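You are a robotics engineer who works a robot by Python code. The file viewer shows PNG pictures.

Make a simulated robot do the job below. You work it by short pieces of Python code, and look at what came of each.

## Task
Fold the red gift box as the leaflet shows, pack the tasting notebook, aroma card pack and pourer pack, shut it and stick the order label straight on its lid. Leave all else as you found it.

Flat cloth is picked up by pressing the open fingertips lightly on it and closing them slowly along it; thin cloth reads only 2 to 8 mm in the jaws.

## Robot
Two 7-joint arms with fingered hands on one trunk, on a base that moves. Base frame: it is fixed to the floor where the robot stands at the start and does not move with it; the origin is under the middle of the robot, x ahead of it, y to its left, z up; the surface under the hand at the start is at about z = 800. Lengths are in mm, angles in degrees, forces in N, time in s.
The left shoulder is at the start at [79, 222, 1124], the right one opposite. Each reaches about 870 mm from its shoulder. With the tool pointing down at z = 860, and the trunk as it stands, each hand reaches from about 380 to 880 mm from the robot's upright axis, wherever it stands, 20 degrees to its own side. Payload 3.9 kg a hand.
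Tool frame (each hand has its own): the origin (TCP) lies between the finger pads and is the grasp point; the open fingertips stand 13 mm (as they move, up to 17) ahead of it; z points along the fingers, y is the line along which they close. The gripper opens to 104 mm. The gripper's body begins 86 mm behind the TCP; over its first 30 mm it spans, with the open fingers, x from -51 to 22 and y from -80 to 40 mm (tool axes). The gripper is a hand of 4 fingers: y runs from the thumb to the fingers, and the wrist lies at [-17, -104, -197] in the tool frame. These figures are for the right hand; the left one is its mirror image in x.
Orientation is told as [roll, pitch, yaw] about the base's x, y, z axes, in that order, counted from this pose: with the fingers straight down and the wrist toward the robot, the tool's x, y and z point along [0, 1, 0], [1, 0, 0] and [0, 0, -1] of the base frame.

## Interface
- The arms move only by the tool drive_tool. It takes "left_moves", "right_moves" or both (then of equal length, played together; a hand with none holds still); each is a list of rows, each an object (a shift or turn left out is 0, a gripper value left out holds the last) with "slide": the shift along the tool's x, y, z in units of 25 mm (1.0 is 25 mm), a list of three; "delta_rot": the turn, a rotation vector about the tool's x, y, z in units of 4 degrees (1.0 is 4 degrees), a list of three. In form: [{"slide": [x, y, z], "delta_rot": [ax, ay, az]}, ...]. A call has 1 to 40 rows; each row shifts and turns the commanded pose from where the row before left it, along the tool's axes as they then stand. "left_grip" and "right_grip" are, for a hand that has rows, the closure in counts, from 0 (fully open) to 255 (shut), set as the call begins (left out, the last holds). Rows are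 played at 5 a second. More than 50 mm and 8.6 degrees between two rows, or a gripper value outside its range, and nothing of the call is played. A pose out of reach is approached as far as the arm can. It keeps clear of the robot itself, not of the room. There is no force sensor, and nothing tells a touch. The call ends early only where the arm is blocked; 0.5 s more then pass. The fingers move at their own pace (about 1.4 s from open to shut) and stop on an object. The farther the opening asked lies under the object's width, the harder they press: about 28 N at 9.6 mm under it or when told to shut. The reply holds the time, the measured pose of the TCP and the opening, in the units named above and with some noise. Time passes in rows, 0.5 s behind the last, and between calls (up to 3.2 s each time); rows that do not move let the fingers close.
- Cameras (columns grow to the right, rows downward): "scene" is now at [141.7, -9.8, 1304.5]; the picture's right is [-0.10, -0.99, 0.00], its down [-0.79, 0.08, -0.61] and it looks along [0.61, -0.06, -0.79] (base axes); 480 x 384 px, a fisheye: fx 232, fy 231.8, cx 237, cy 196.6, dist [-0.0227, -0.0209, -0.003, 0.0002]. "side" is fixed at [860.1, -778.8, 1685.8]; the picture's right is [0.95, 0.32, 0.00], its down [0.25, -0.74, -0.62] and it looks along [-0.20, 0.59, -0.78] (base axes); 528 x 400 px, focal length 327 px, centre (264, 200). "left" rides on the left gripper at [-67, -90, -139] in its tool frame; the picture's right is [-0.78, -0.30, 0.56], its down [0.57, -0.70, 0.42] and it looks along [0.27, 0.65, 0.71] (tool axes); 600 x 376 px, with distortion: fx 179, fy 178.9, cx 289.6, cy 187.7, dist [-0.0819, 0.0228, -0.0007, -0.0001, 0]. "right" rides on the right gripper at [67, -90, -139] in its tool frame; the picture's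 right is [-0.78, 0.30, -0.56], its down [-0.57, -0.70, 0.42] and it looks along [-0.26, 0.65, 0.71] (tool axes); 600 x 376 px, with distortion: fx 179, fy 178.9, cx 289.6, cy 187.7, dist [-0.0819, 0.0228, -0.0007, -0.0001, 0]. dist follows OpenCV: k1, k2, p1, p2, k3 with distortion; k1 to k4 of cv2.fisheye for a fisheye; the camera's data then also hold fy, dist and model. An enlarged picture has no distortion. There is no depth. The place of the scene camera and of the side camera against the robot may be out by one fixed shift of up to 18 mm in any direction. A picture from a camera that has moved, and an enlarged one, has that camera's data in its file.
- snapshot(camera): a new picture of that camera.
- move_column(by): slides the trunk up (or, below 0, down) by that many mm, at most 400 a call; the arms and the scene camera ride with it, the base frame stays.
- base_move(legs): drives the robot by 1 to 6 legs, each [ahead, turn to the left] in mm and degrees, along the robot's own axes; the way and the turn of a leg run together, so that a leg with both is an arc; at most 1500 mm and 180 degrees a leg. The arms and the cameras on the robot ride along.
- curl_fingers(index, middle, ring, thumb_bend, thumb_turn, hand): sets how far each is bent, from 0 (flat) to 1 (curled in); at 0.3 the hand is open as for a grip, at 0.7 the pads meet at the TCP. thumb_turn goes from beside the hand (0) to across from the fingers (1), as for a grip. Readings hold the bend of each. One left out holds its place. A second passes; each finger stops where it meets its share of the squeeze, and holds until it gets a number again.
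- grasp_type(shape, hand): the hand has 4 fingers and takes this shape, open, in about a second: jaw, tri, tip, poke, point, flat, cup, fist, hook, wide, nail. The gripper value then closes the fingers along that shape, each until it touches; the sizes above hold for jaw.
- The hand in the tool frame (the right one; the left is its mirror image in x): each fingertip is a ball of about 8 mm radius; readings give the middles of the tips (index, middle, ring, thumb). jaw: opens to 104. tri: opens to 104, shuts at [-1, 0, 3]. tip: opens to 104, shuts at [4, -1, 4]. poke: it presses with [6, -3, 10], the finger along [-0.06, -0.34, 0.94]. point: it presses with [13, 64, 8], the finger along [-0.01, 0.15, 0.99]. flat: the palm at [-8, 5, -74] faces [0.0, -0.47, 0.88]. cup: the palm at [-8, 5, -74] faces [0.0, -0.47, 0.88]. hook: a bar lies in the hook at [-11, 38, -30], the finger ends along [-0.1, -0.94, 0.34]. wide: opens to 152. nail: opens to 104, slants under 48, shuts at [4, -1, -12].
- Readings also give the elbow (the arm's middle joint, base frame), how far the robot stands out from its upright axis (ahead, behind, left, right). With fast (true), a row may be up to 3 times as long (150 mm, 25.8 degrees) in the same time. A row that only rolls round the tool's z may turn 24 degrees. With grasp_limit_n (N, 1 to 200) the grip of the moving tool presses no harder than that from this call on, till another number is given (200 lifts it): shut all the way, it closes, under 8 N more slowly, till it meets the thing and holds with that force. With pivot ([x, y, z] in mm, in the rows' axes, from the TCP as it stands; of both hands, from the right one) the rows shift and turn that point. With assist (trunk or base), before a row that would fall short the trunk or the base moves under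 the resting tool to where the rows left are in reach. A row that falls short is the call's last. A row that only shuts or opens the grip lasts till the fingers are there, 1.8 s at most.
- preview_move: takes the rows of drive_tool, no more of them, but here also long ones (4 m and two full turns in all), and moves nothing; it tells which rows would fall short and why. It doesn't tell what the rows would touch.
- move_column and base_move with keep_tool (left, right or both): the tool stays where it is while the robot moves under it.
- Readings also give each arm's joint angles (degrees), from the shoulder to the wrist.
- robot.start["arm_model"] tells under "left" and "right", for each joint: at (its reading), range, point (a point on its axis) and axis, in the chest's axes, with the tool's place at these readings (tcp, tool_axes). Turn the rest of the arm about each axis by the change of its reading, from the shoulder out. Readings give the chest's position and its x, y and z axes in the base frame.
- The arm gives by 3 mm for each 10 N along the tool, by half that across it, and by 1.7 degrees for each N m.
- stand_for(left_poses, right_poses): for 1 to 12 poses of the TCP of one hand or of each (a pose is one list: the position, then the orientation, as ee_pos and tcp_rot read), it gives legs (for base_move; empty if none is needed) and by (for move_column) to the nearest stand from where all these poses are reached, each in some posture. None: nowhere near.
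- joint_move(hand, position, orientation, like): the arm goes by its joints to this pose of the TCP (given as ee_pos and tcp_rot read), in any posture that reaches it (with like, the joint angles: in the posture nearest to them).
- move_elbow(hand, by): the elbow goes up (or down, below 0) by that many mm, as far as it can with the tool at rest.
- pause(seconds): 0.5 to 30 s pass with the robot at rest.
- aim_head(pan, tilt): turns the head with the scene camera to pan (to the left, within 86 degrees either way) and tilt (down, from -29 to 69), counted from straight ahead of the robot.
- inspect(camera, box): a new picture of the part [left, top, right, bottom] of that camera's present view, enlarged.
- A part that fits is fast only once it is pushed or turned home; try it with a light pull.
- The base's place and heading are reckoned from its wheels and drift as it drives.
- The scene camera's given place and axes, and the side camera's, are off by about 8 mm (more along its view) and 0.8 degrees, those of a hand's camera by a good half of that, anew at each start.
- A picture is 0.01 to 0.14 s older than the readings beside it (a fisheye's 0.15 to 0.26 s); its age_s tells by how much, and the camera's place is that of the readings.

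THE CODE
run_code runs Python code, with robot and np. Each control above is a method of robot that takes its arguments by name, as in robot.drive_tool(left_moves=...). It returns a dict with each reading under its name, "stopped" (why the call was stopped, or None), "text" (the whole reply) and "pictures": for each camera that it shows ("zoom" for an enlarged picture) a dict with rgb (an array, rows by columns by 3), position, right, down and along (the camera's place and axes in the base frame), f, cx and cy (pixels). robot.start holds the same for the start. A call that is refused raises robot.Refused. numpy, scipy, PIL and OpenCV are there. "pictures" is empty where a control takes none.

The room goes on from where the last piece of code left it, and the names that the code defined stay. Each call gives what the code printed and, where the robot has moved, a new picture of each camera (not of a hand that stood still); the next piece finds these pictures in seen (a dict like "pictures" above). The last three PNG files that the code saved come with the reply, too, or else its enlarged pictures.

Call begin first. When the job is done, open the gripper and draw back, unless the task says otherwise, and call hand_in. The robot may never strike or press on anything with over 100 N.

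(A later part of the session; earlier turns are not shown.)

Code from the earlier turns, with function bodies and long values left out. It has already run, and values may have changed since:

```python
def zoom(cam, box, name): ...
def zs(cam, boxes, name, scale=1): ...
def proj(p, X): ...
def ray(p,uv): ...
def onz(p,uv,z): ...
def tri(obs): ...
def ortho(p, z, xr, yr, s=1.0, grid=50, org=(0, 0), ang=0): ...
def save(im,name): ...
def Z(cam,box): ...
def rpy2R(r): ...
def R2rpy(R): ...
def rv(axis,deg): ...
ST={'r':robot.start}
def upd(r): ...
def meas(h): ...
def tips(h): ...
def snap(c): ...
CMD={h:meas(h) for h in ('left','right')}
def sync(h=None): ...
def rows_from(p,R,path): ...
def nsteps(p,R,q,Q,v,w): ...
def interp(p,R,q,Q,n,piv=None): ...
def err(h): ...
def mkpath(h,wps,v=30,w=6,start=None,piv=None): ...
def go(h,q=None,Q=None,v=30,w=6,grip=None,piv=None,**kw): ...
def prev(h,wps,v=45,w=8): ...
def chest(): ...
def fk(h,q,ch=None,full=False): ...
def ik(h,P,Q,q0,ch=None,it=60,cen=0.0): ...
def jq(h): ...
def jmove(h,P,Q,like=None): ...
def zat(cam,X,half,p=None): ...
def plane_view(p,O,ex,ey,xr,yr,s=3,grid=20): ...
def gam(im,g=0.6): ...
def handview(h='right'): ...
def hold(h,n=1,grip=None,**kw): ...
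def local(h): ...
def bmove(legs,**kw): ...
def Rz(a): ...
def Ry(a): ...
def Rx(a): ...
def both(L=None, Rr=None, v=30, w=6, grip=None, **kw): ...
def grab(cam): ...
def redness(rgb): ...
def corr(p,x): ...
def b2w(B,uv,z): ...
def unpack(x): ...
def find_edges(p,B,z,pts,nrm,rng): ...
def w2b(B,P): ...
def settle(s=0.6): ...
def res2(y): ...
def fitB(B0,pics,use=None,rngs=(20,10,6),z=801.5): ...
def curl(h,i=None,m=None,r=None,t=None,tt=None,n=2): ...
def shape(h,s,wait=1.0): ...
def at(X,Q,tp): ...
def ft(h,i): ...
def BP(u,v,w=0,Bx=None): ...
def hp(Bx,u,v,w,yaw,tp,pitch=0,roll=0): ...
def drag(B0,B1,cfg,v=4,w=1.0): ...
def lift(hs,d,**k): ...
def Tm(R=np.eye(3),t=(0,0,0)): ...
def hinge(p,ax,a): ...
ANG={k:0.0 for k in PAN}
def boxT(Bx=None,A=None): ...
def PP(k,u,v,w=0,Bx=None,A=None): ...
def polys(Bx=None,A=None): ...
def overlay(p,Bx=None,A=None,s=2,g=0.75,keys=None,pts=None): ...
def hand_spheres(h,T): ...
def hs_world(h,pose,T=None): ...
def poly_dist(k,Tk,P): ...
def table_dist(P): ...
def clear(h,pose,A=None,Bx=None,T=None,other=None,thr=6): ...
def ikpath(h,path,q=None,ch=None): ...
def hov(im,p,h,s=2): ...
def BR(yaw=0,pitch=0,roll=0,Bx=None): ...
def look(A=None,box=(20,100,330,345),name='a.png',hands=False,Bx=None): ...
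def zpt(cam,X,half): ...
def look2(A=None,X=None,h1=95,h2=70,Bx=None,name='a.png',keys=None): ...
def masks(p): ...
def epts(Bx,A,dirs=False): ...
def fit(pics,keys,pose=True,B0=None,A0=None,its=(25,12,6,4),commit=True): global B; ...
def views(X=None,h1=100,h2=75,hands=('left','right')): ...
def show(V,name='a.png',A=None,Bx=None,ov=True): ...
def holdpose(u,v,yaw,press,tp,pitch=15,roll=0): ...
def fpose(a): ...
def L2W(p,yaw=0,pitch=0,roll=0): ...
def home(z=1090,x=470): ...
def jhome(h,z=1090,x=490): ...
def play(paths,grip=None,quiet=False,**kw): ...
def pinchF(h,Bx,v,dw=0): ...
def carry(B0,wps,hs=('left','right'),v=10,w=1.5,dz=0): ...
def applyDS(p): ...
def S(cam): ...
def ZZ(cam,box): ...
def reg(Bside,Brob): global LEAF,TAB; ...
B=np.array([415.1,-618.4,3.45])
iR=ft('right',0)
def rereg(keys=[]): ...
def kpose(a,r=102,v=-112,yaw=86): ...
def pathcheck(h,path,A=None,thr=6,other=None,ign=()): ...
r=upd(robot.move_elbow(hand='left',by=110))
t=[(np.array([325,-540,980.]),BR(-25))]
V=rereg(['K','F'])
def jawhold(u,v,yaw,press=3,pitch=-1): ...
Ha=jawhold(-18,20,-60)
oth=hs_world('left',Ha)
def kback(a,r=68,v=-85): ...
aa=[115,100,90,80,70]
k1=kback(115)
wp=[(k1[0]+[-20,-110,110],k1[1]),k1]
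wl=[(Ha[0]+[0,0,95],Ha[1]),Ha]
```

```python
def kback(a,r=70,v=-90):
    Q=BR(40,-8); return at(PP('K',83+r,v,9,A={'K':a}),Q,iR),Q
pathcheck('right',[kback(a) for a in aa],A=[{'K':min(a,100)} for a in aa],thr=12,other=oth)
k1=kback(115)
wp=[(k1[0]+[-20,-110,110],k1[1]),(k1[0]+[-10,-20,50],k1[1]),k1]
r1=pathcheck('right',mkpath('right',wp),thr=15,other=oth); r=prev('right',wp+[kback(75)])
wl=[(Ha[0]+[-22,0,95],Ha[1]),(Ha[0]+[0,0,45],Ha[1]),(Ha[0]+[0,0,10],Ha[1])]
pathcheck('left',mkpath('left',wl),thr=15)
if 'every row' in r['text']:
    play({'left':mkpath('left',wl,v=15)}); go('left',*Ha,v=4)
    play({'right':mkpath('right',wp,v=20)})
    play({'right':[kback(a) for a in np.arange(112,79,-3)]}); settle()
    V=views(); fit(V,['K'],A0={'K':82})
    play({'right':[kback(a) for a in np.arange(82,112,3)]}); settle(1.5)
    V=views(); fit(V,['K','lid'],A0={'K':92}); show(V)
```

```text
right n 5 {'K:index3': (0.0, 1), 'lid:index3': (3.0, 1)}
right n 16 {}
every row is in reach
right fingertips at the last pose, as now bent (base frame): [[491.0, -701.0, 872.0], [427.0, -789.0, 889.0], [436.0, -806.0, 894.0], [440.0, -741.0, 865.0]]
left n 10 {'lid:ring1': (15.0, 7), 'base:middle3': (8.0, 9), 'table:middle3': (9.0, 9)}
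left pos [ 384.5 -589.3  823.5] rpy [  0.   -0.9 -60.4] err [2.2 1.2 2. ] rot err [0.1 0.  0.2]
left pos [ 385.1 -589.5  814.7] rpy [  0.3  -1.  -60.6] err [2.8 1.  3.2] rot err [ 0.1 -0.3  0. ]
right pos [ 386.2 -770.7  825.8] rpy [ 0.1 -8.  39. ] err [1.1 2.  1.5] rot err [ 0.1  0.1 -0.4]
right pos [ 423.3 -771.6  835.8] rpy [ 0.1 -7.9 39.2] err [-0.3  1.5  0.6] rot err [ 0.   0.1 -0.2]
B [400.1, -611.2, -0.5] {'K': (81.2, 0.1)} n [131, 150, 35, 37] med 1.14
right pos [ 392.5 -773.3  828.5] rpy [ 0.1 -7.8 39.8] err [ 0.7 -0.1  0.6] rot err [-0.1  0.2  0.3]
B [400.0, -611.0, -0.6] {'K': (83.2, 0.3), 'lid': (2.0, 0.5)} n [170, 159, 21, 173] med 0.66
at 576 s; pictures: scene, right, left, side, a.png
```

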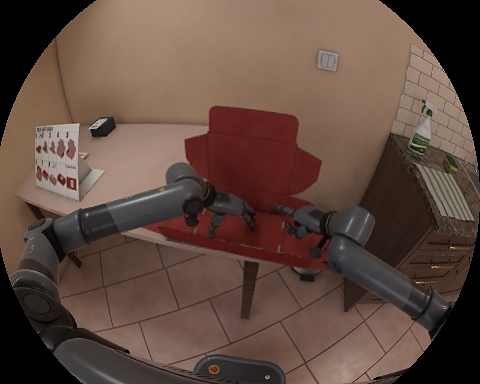

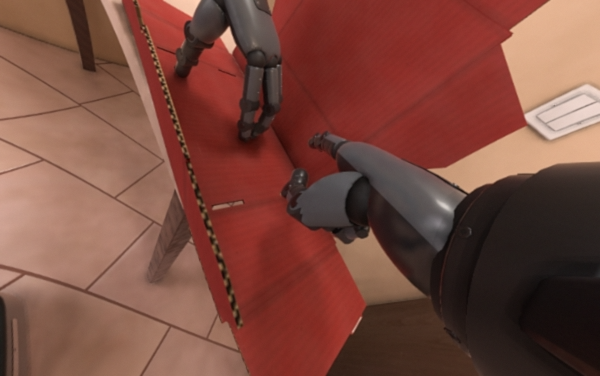

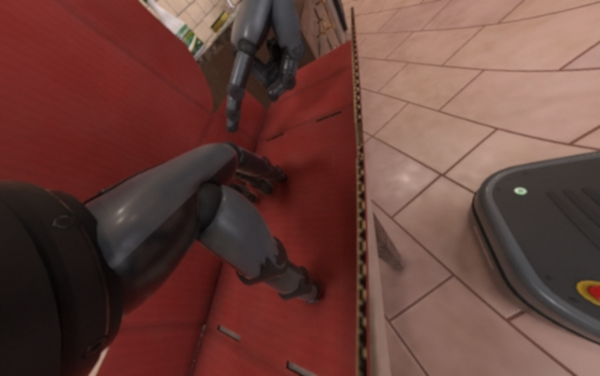

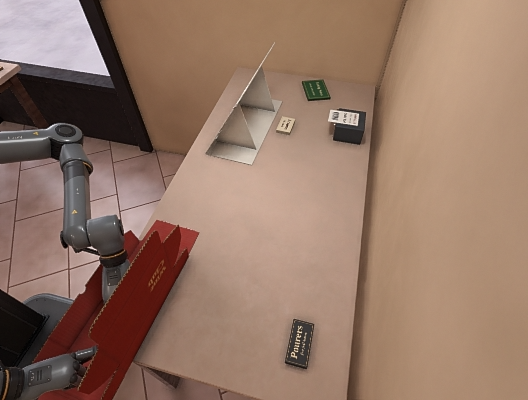

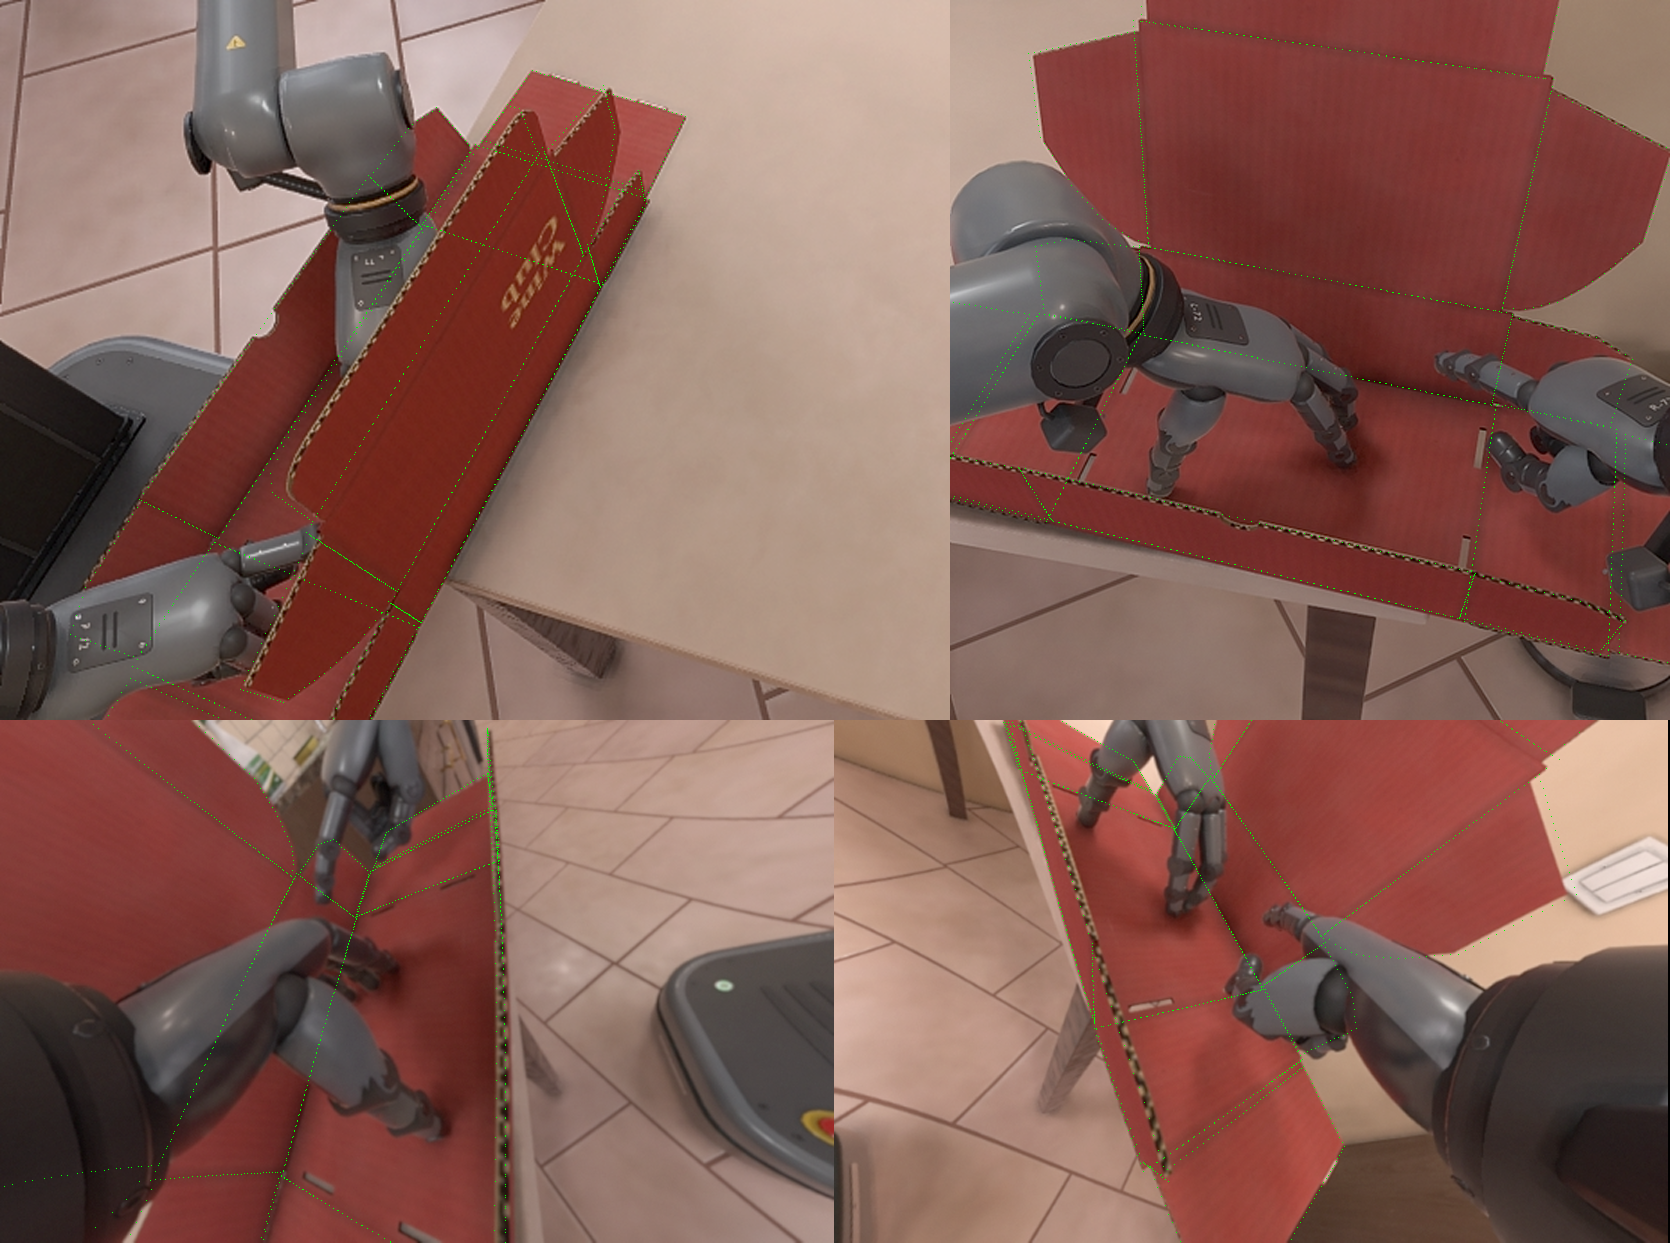

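```python
ANG.update(K=84,lid=0)
for yaw in (-60,-75):
  for u in (15,25):
    Hb=jawhold(u,25,yaw); print(yaw,u,clear('left',Hb,{'F':134},thr=15))
def fposeR(a,v=-25,r=64,yaw=45):
    Q=BR(yaw,np.interp(a,[60,90,130],[-25,-22,-5]))
    return at(PP('F',-83-r,v,-10.5,A={'F':a}),Q,iR),Q
Hb=jawhold(20,25,-72); oth=hs_world('left',Hb)
aa=[60,78,90,110,125,134]
pathcheck('right',[fposeR(a) for a in aa],A=[{'F':max(a,78)} for a in aa],thr=12,other=oth)
f0=fposeR(58)
wp=[(CMD['right'][0]+[-10,-20,90],None),(f0[0]+[-10,-20,110],f0[1]),f0]
pathcheck('right',mkpath('right',wp),thr=15,other=hs_world('left',CMD['left'])); r=prev('right',wp+[fposeR(a) for a in aa])
```

```text
-60 15 ['base:middle3 -2', 'F:thumb1 -4', 'K:ring3 0', 'table:middle3 -1']
-60 25 ['base:middle3 -2', 'F:thumb1 6', 'K:ring3 -9', 'lid:ring1 8', 'table:middle3 -1']
-75 15 ['base:middle3 -2', 'F:thumb1 9', 'K:ring3 11', 'table:middle3 -1']
-75 25 ['base:middle3 -2', 'K:ring3 1', 'lid:ring1 14', 'table:middle3 -1']
right n 6 {'F:index3': (0.0, 1)}
right n 14 {}
right hand would fall short: row 7 (row 7: joint 3, 4 at its end (1 is at the shoulder); short by 47.0 mm and 4.0 degrees; another posture of the arm reaches the last pose; with assist the robot looks for a place from which the rows are in reach)
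right fingertips at the last pose, as now bent (base frame): [[353.0, -635.0, 857.0], [298.0, -728.0, 879.0], [309.0, -744.0, 883.0], [306.0, -680.0, 852.0]]
at 579 s; pictures: scene, side
```

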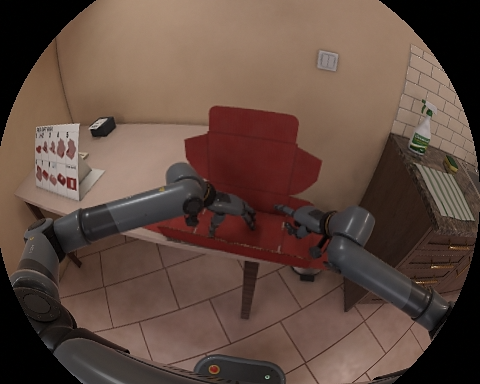

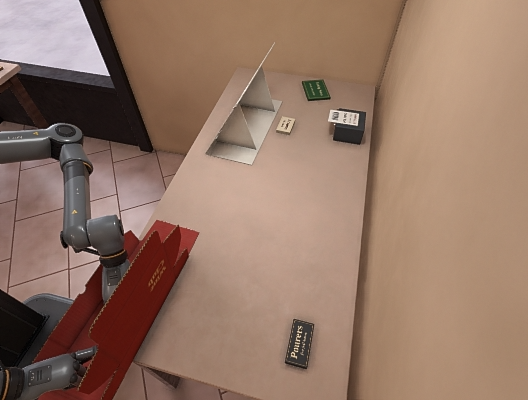

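```python
lift(['left'],12,v=4)
t=[(CMD['right'][0]+[-10,-20,40],None)]; pathcheck('right',mkpath('right',t),thr=12); play({'right':mkpath('right',t,v=15)},quiet=True)
pathcheck('left',mkpath('left',[(CMD['left'][0]+[0,0,125],None)]),thr=15); pathcheck('right',mkpath('right',[(CMD['right'][0]+[0,0,125],None)]),thr=15)
upd(robot.move_column(by=120)); sync()
Hb=jawhold(16,25,-75); oth=hs_world('left',Hb)
f0=fposeR(58)
wp=[(f0[0]+[0,-20,110],f0[1]),(f0[0]+[-5,-5,40],f0[1]),f0]
pathcheck('right',mkpath('right',wp),thr=15,other=hs_world('left',CMD['left'])); r=prev('right',wp+[fposeR(a) for a in aa])
wl=[(Hb[0]+[-5,0,95],Hb[1]),(Hb[0]+[0,0,10],Hb[1])]
pathcheck('left',mkpath('left',wl),thr=15); prev('left',wl)
```

```text
right n 2 {}
left n 5 {}
right n 5 {}
right n 12 {}
every row is in reach
right fingertips at the last pose, as now bent (base frame): [[353.0, -636.0, 858.0], [297.0, -730.0, 880.0], [308.0, -746.0, 884.0], [305.0, -681.0, 853.0]]
left n 6 {'base:middle3': (8.0, 5), 'K:ring3': (11.0, 5), 'table:middle3': (9.0, 5)}
every row is in reach
left fingertips at the last pose, as now bent (base frame): [[419.0, -646.0, 822.0], [441.0, -642.0, 821.0], [464.0, -636.0, 825.0], [400.0, -528.0, 822.0]]
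at 587 s; pictures: scene, right, left, side
```

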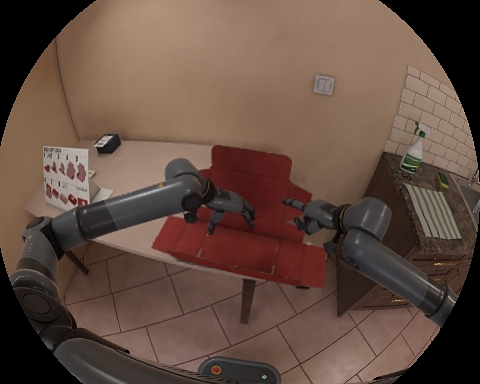

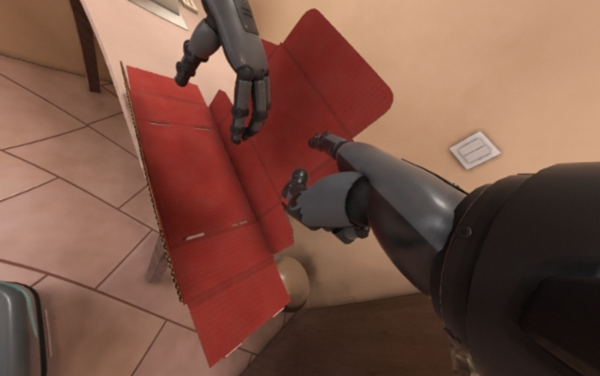

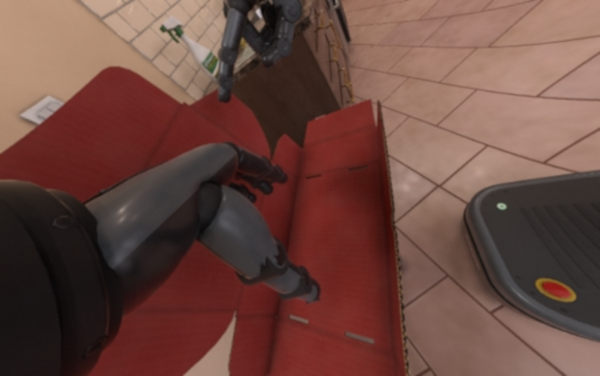

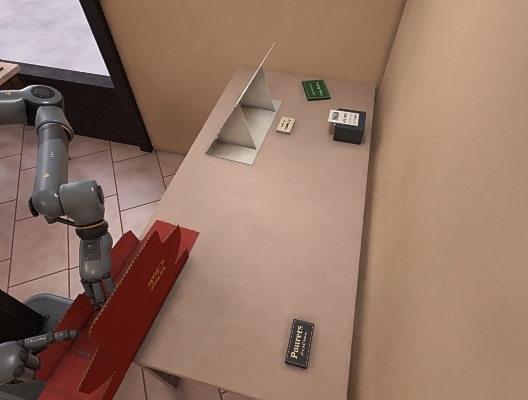

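```python
play({'right':mkpath('right',wp,v=20)})
Hb=jawhold(16,25,-75,press=4)
play({'left':mkpath('left',wl,v=15)}); go('left',*Hb,v=4)
play({'right':[fposeR(a) for a in np.arange(62,134.1,4)]}); settle(); print(ft('right',0))
V=views(); fit(V,['F','K'],A0={'F':128}); show(V,'b.png')
play({'right':[fposeR(a) for a in np.arange(130,62,-4)]}); settle(1)
V=views(); fit(V,['F','K'],A0={'F':88}); show(V)
```

```text
right pos [ 231.4 -700.8  791.2] rpy [  0.3 -25.   44.1] err [-0.2  0.1  2.9] rot err [ 0.2  0.2 -0.2]
left pos [ 415.7 -588.9  822.9] rpy [  0.   -0.9 -75.7] err [-0.5 -2.7  1.4] rot err [ 0.1  0.  -0.1]
left pos [ 415.6 -585.6  814.5] rpy [  0.1  -1.  -75.6] err [-0.6  0.6  4. ] rot err [ 0.  -0.1 -0. ]
right pos [ 300.3 -711.2  830.5] rpy [ 0.  -7.  44.2] err [0.8 2.1 7.7] rot err [ 1.4 -1.4 -0.2]
[ 16.7 101.1 -31.5]
B [419.5, -607.6, 1.3] {'F': (114.7, 0.2), 'K': (84.8, 0.1)} n [176, 141, 114, 162] med 0.89
right pos [ 260.9 -701.3  797.2] rpy [ -0.4 -24.7  46.3] err [0.1 1.8 2.6] rot err [-0.  -0.5 -0.1]
B [429.2, -606.2, 0.7] {'F': (90.0, 0.2), 'K': (85.1, 0.0)} n [179, 129, 121, 194] med 1.07
at 616 s; pictures: scene, right, left, side, b.png, a.png
```

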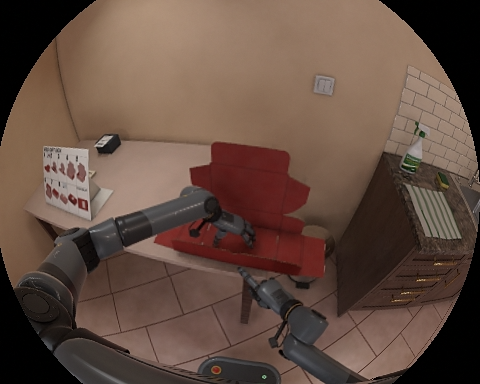

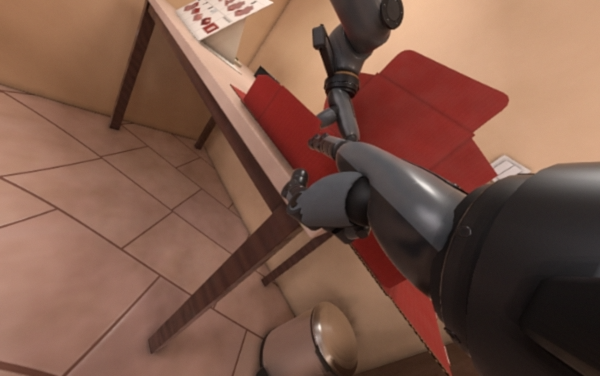

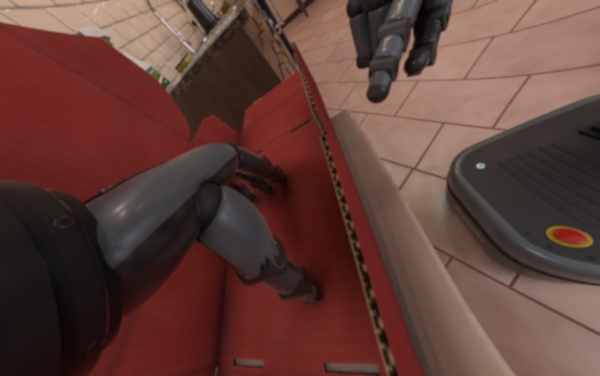

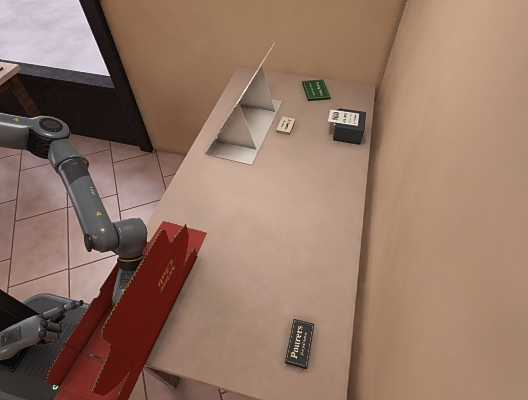

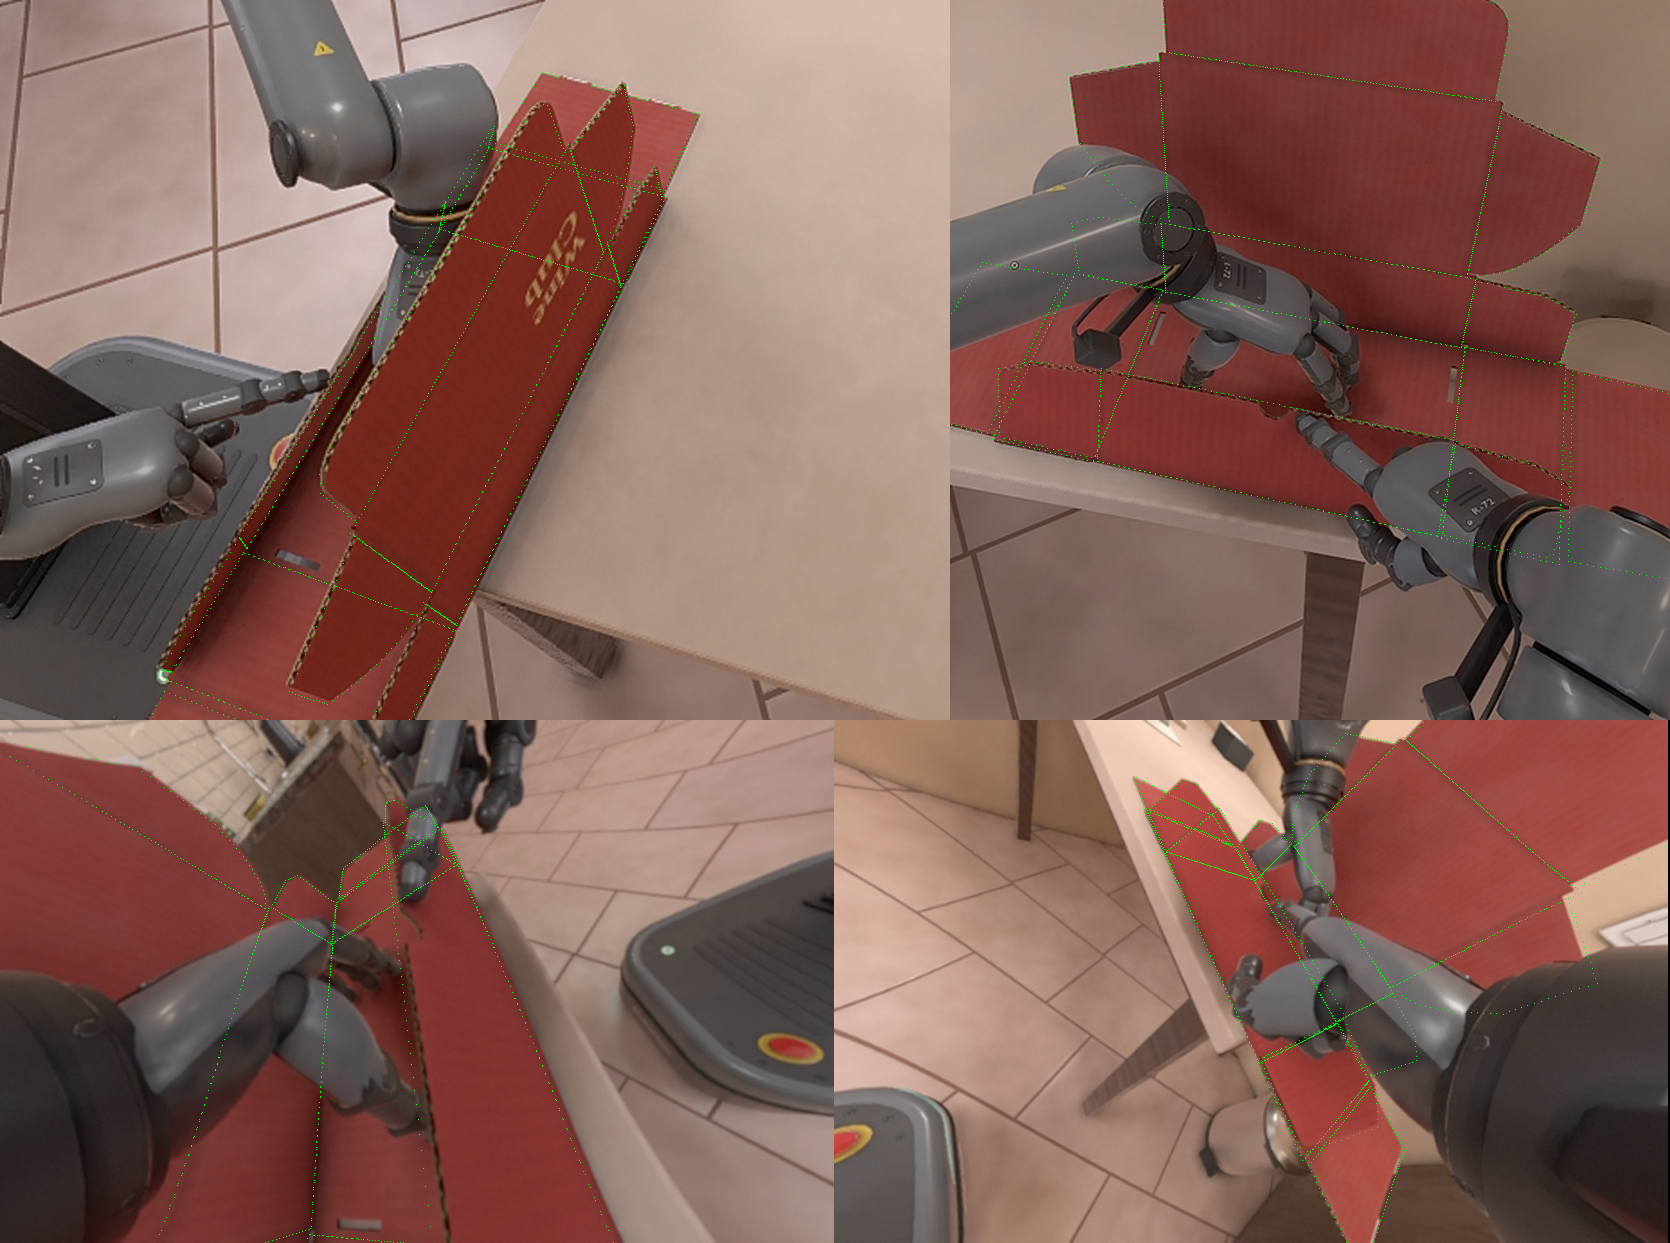

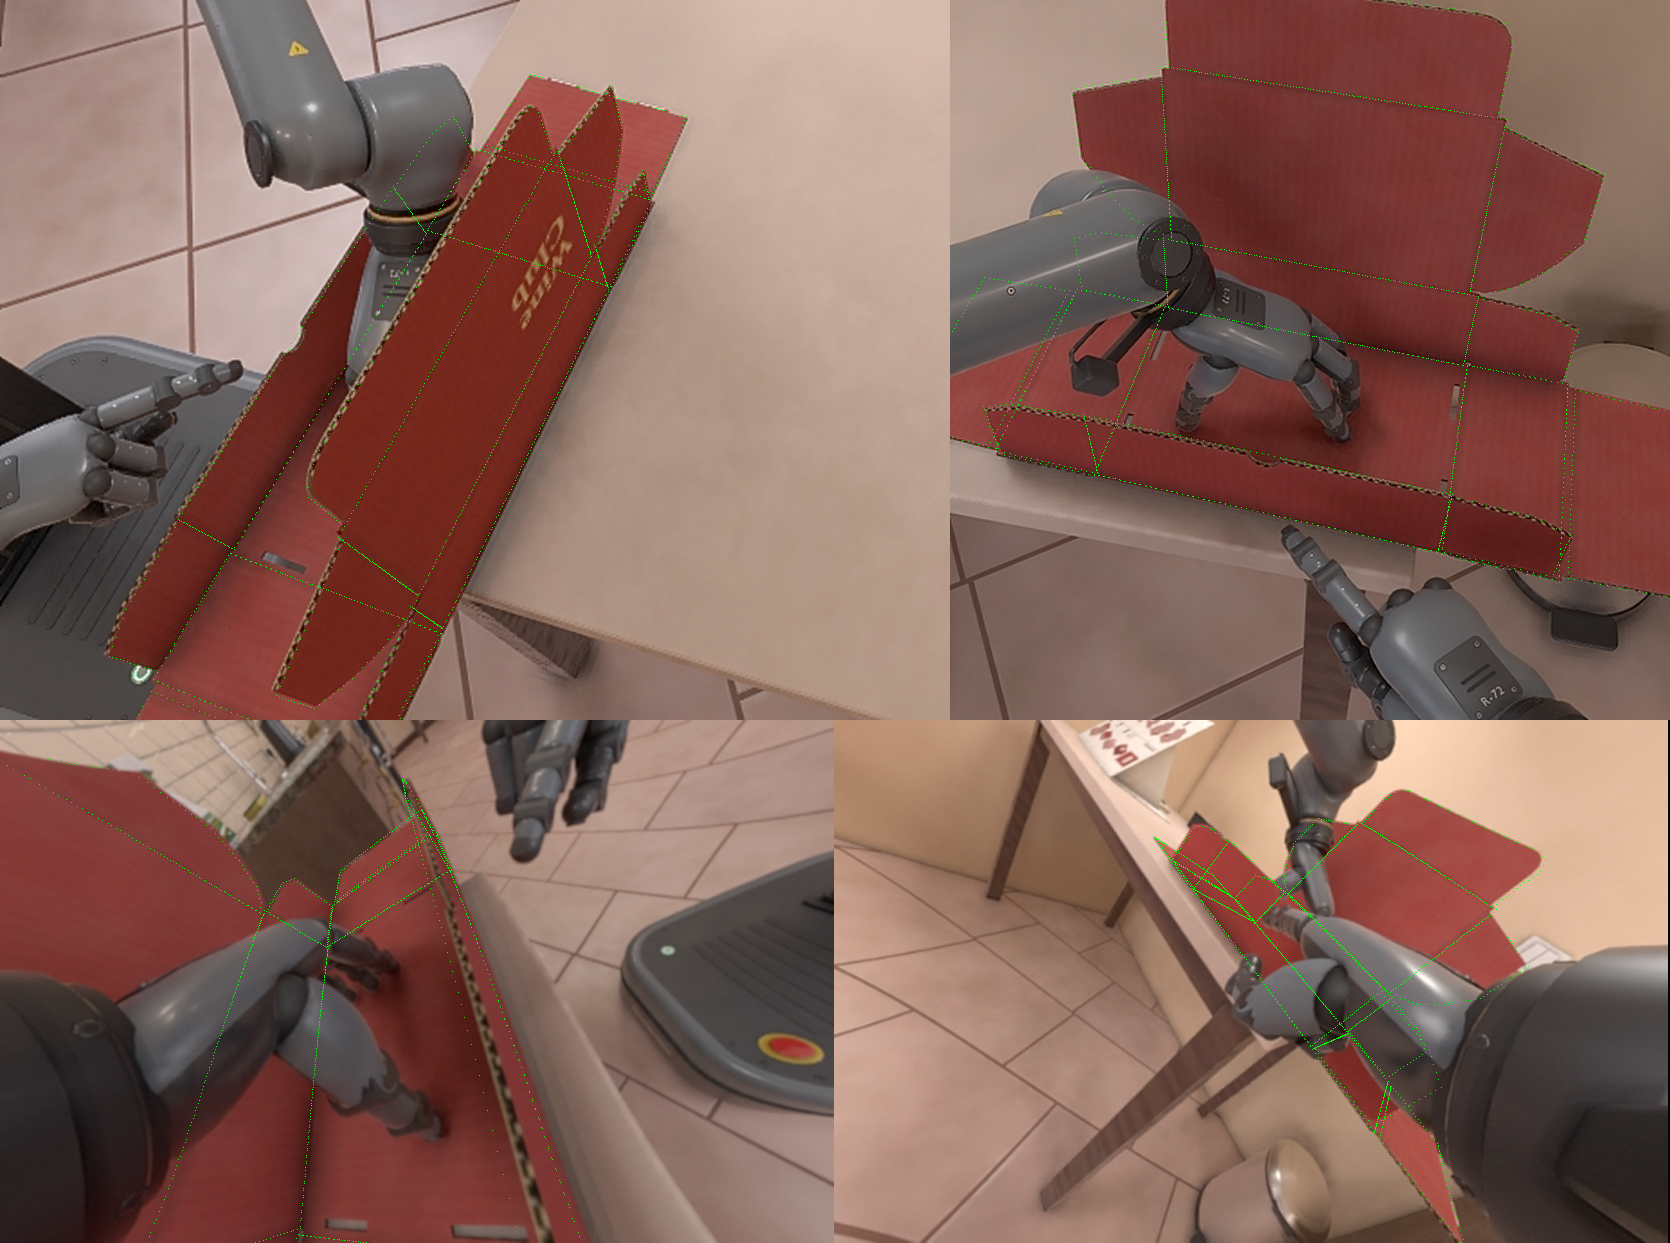

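```python
ANG.update(F=90,K=85)
def earpose(h,k,a,w=24,r=62,yaw=90,pitch=12,tp=None,Bx=None,A=None):
    s=1 if k[-1]=='L' else -1; f=-1 if k[0]=='F' else 1
    Q=BR(-s*yaw,pitch,0,Bx); AA=dict(A or {}); AA[k]=a
    return at(PP(k,f*(83+w),s*(127+r),-10.5,Bx,AA),Q,tp),Q
oth=hs_world('left',meas('left'))
aa=[-25,0,20,45,70,90,110,135]
for yaw in (80,90):
    pathcheck('right',[earpose('right','FER',a,yaw=yaw,tp=iR) for a in aa],A=[{'FER':max(a,0)} for a in aa],thr=10,other=oth)
for pitch in (5,12):
  for y0,y1 in ((90,70),(80,60)):
    pathcheck('right',[earpose('right','KER',a,yaw=np.interp(a,[20,130],[y0,y1]),pitch=pitch,tp=iR,A={'K':91}) for a in aa],A=[{'KER':max(a,0),'K':91,'FER':92} for a in aa],thr=10,other=oth)
e0=earpose('right','FER',-25,yaw=85,tp=iR)
wp=[(CMD['right'][0]+[-15,-15,30],None),(e0[0]+[-10,0,50],e0[1]),e0]
pathcheck('right',mkpath('right',wp),thr=15); prev('right',wp+[earpose('right','FER',a,yaw=85,tp=iR) for a in aa])
```

```text
right n 8 {'FER:index2': (-1.0, 1), 'FER:index3': (-0.0, 2)}
right n 8 {'FER:index1': (-4.0, 1), 'FER:index3': (-0.0, 2)}
right n 8 {'KER:index3': (0.0, 4)}
right n 8 {'KER:index2': (-0.0, 1), 'KER:index3': (0.0, 5)}
right n 8 {'KER:index3': (0.0, 4), 'WR:palm': (10.0, 7)}
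right n 8 {'KER:index1': (-0.0, 1), 'KER:index3': (0.0, 5)}
right n 13 {}
every row is in reach
right fingertips at the last pose, as now bent (base frame): [[398.0, -697.0, 827.0], [418.0, -793.0, 880.0], [437.0, -796.0, 885.0], [392.0, -761.0, 843.0]]
at 618 s; pictures: scene, side
```

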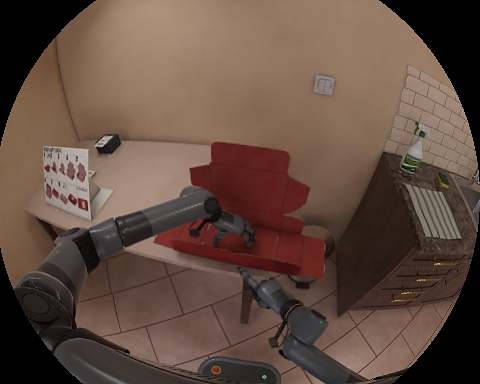

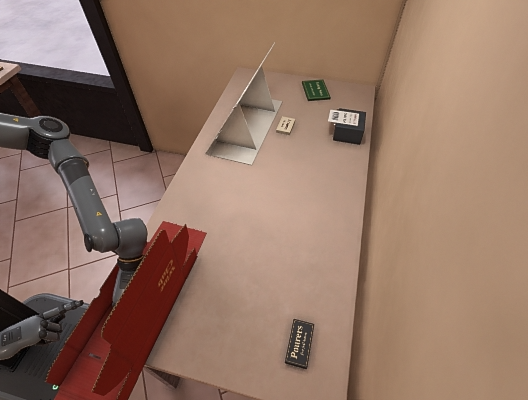

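```python
def fer(a): return earpose('right','FER',a,yaw=np.interp(a,[20,120],[75,95]),tp=iR)
e0=fer(-25)
wp=[(CMD['right'][0]+[-15,-15,30],None),(e0[0]+[-10,0,50],e0[1]),e0]
pathcheck('right',mkpath('right',wp),thr=15)
play({'right':mkpath('right',wp,v=20)})
play({'right':[fer(a) for a in np.arange(-20,71,5)]}); settle()
V=views(); fit(V,['F','FER'],A0={'FER':68},commit=False); show(V,A={'FER':70})
```

```text
right n 12 {}
right pos [ 302.  -888.5  823.3] rpy [ 0.  12.1 75.5] err [-3.5 -2.4  1.2] rot err [-0.1  0.  -0.2]
right pos [ 411.4 -864.7  823.7] rpy [-0.4 11.8 85.6] err [-1.7 -0.7  1.6] rot err [ 0.2 -0.4 -0. ]
B [454.7, -591.2, 13.1] {'F': (416.8, 2.0), 'FER': (34.7, 16.3)} n [153, 88, 7, 62] med 0.80
at 633 s; pictures: scene, right, side, a.png
```

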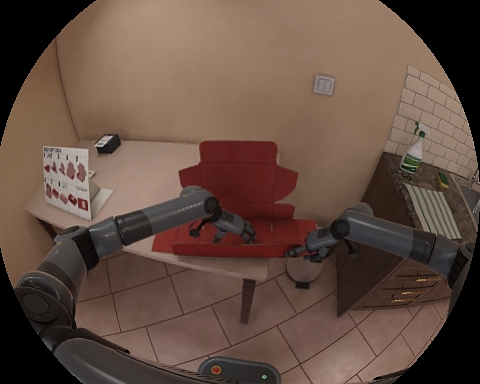

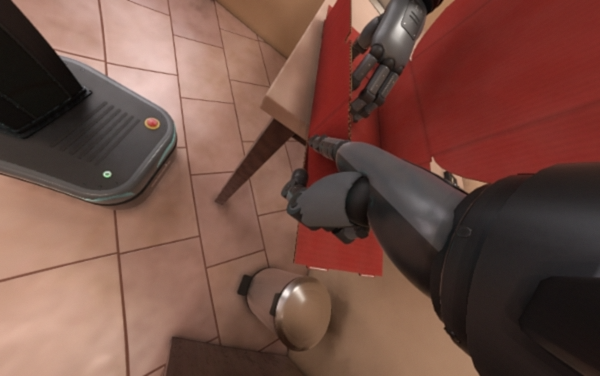

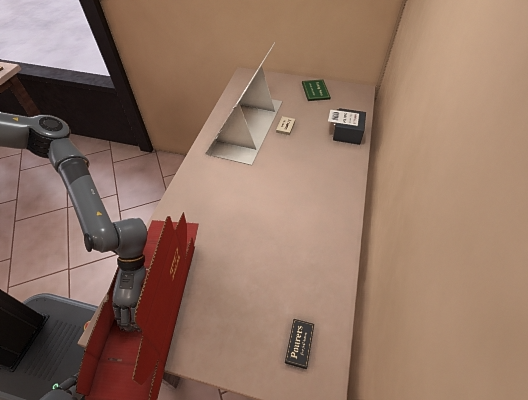

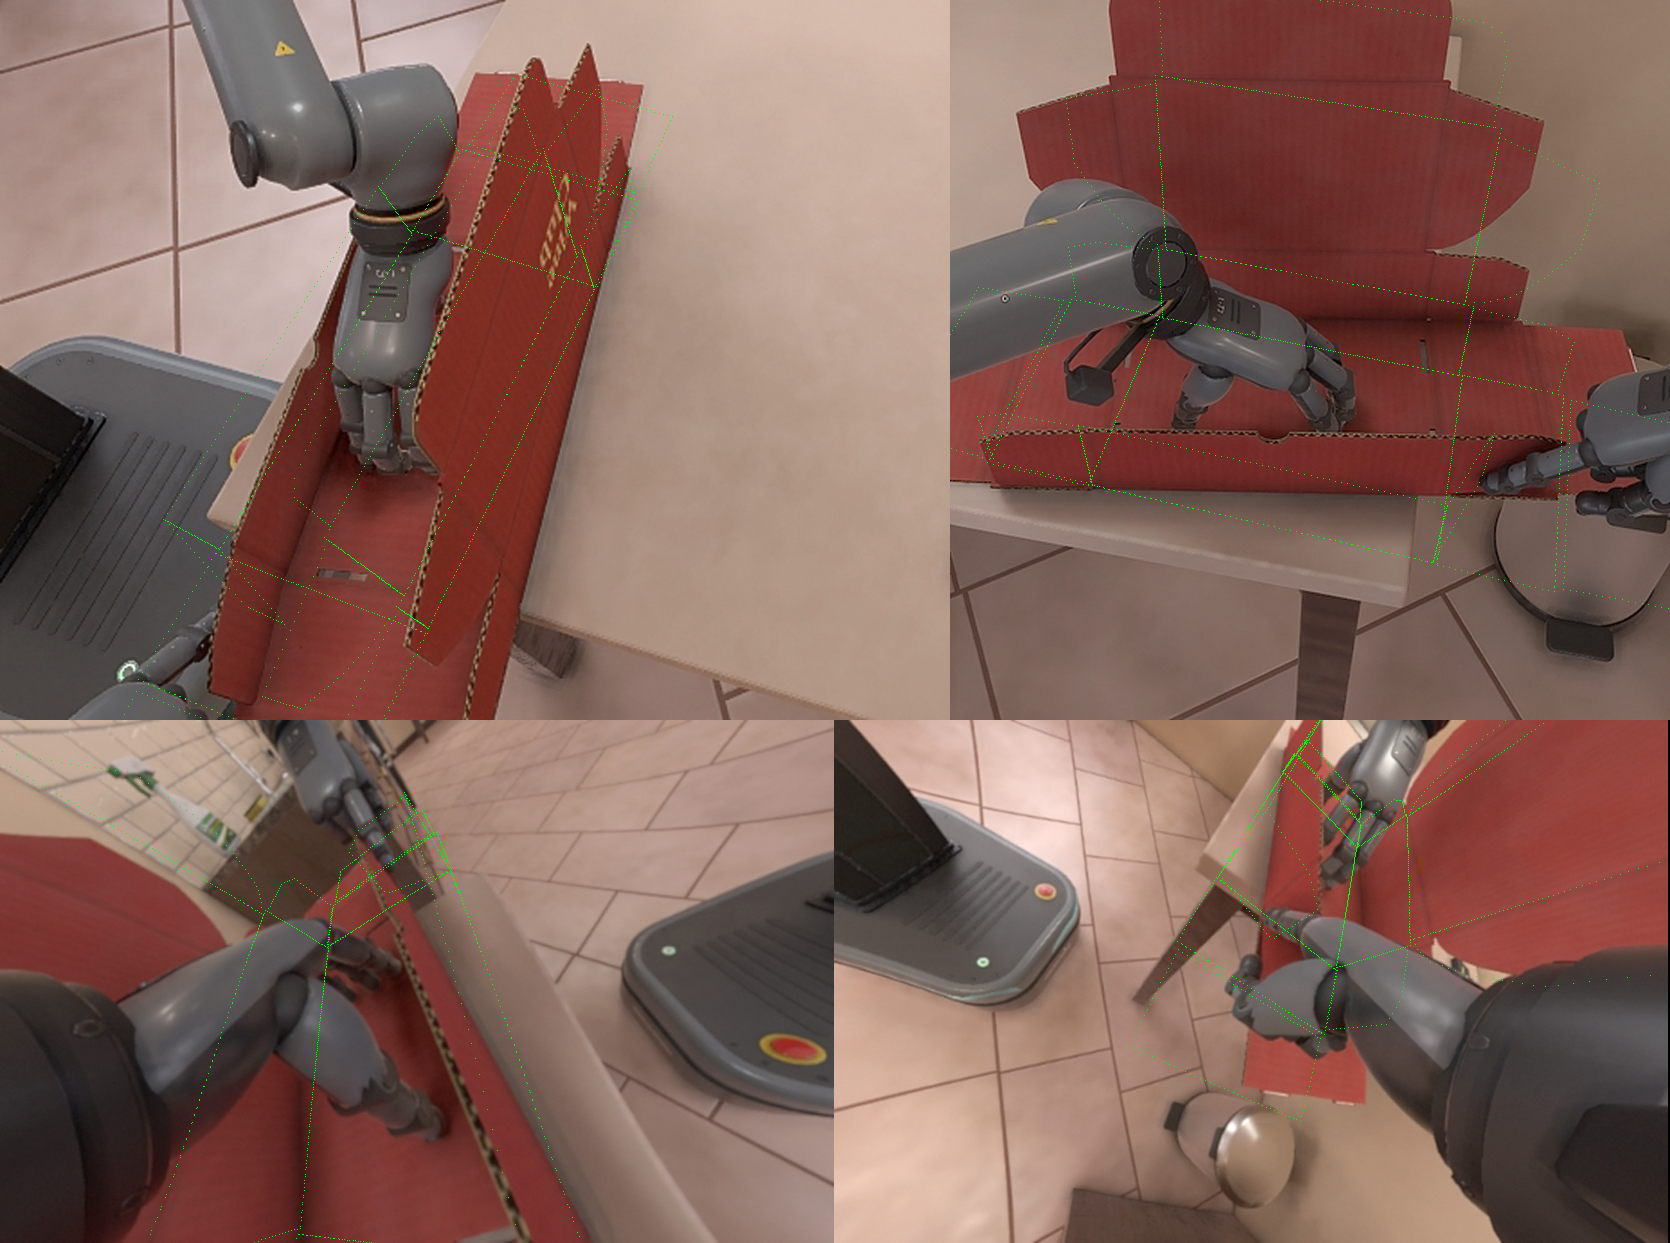

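```python
go('right',CMD['right'][0]+[-45,-15,5],v=8); lift(['left'],15,v=4); settle(); err('left')
V=views(); fit(V,[],B0=[454.7,-591.2,13.1]); fit(V,['F','K','FER'],A0={'F':92}); show(V)
print(w2b(B,tips('left')),tips('left')[:,2])
```

```text
right pos [ 366.5 -879.5  829. ] rpy [-0.5 11.6 85.5] err [-1.6 -0.5  1.9] rot err [ 0.4 -0.5 -0.1]
left pos [ 416.7 -586.7  827.9] rpy [  0.1  -0.9 -75.8] err [ 0.5 -0.5  2.4] rot err [ 0.1 -0.1 -0.2]
B [453.6, -591.9, 13.1] {} n [176, 130, 75, 145] med 1.38
B [453.9, -591.6, 13.1] {'F': (89.7, 0.2), 'K': (86.9, 0.1), 'FER': (-0.8, 0.5)} n [179, 145, 85, 151] med 1.17
[[-46.5 -45.9]
 [-23.3 -45.1]
 [  0.9 -46.8]
 [-36.1  72.9]] [826.1 825.2 828.7 827.1]
at 643 s; pictures: scene, right, left, side, a.png
```

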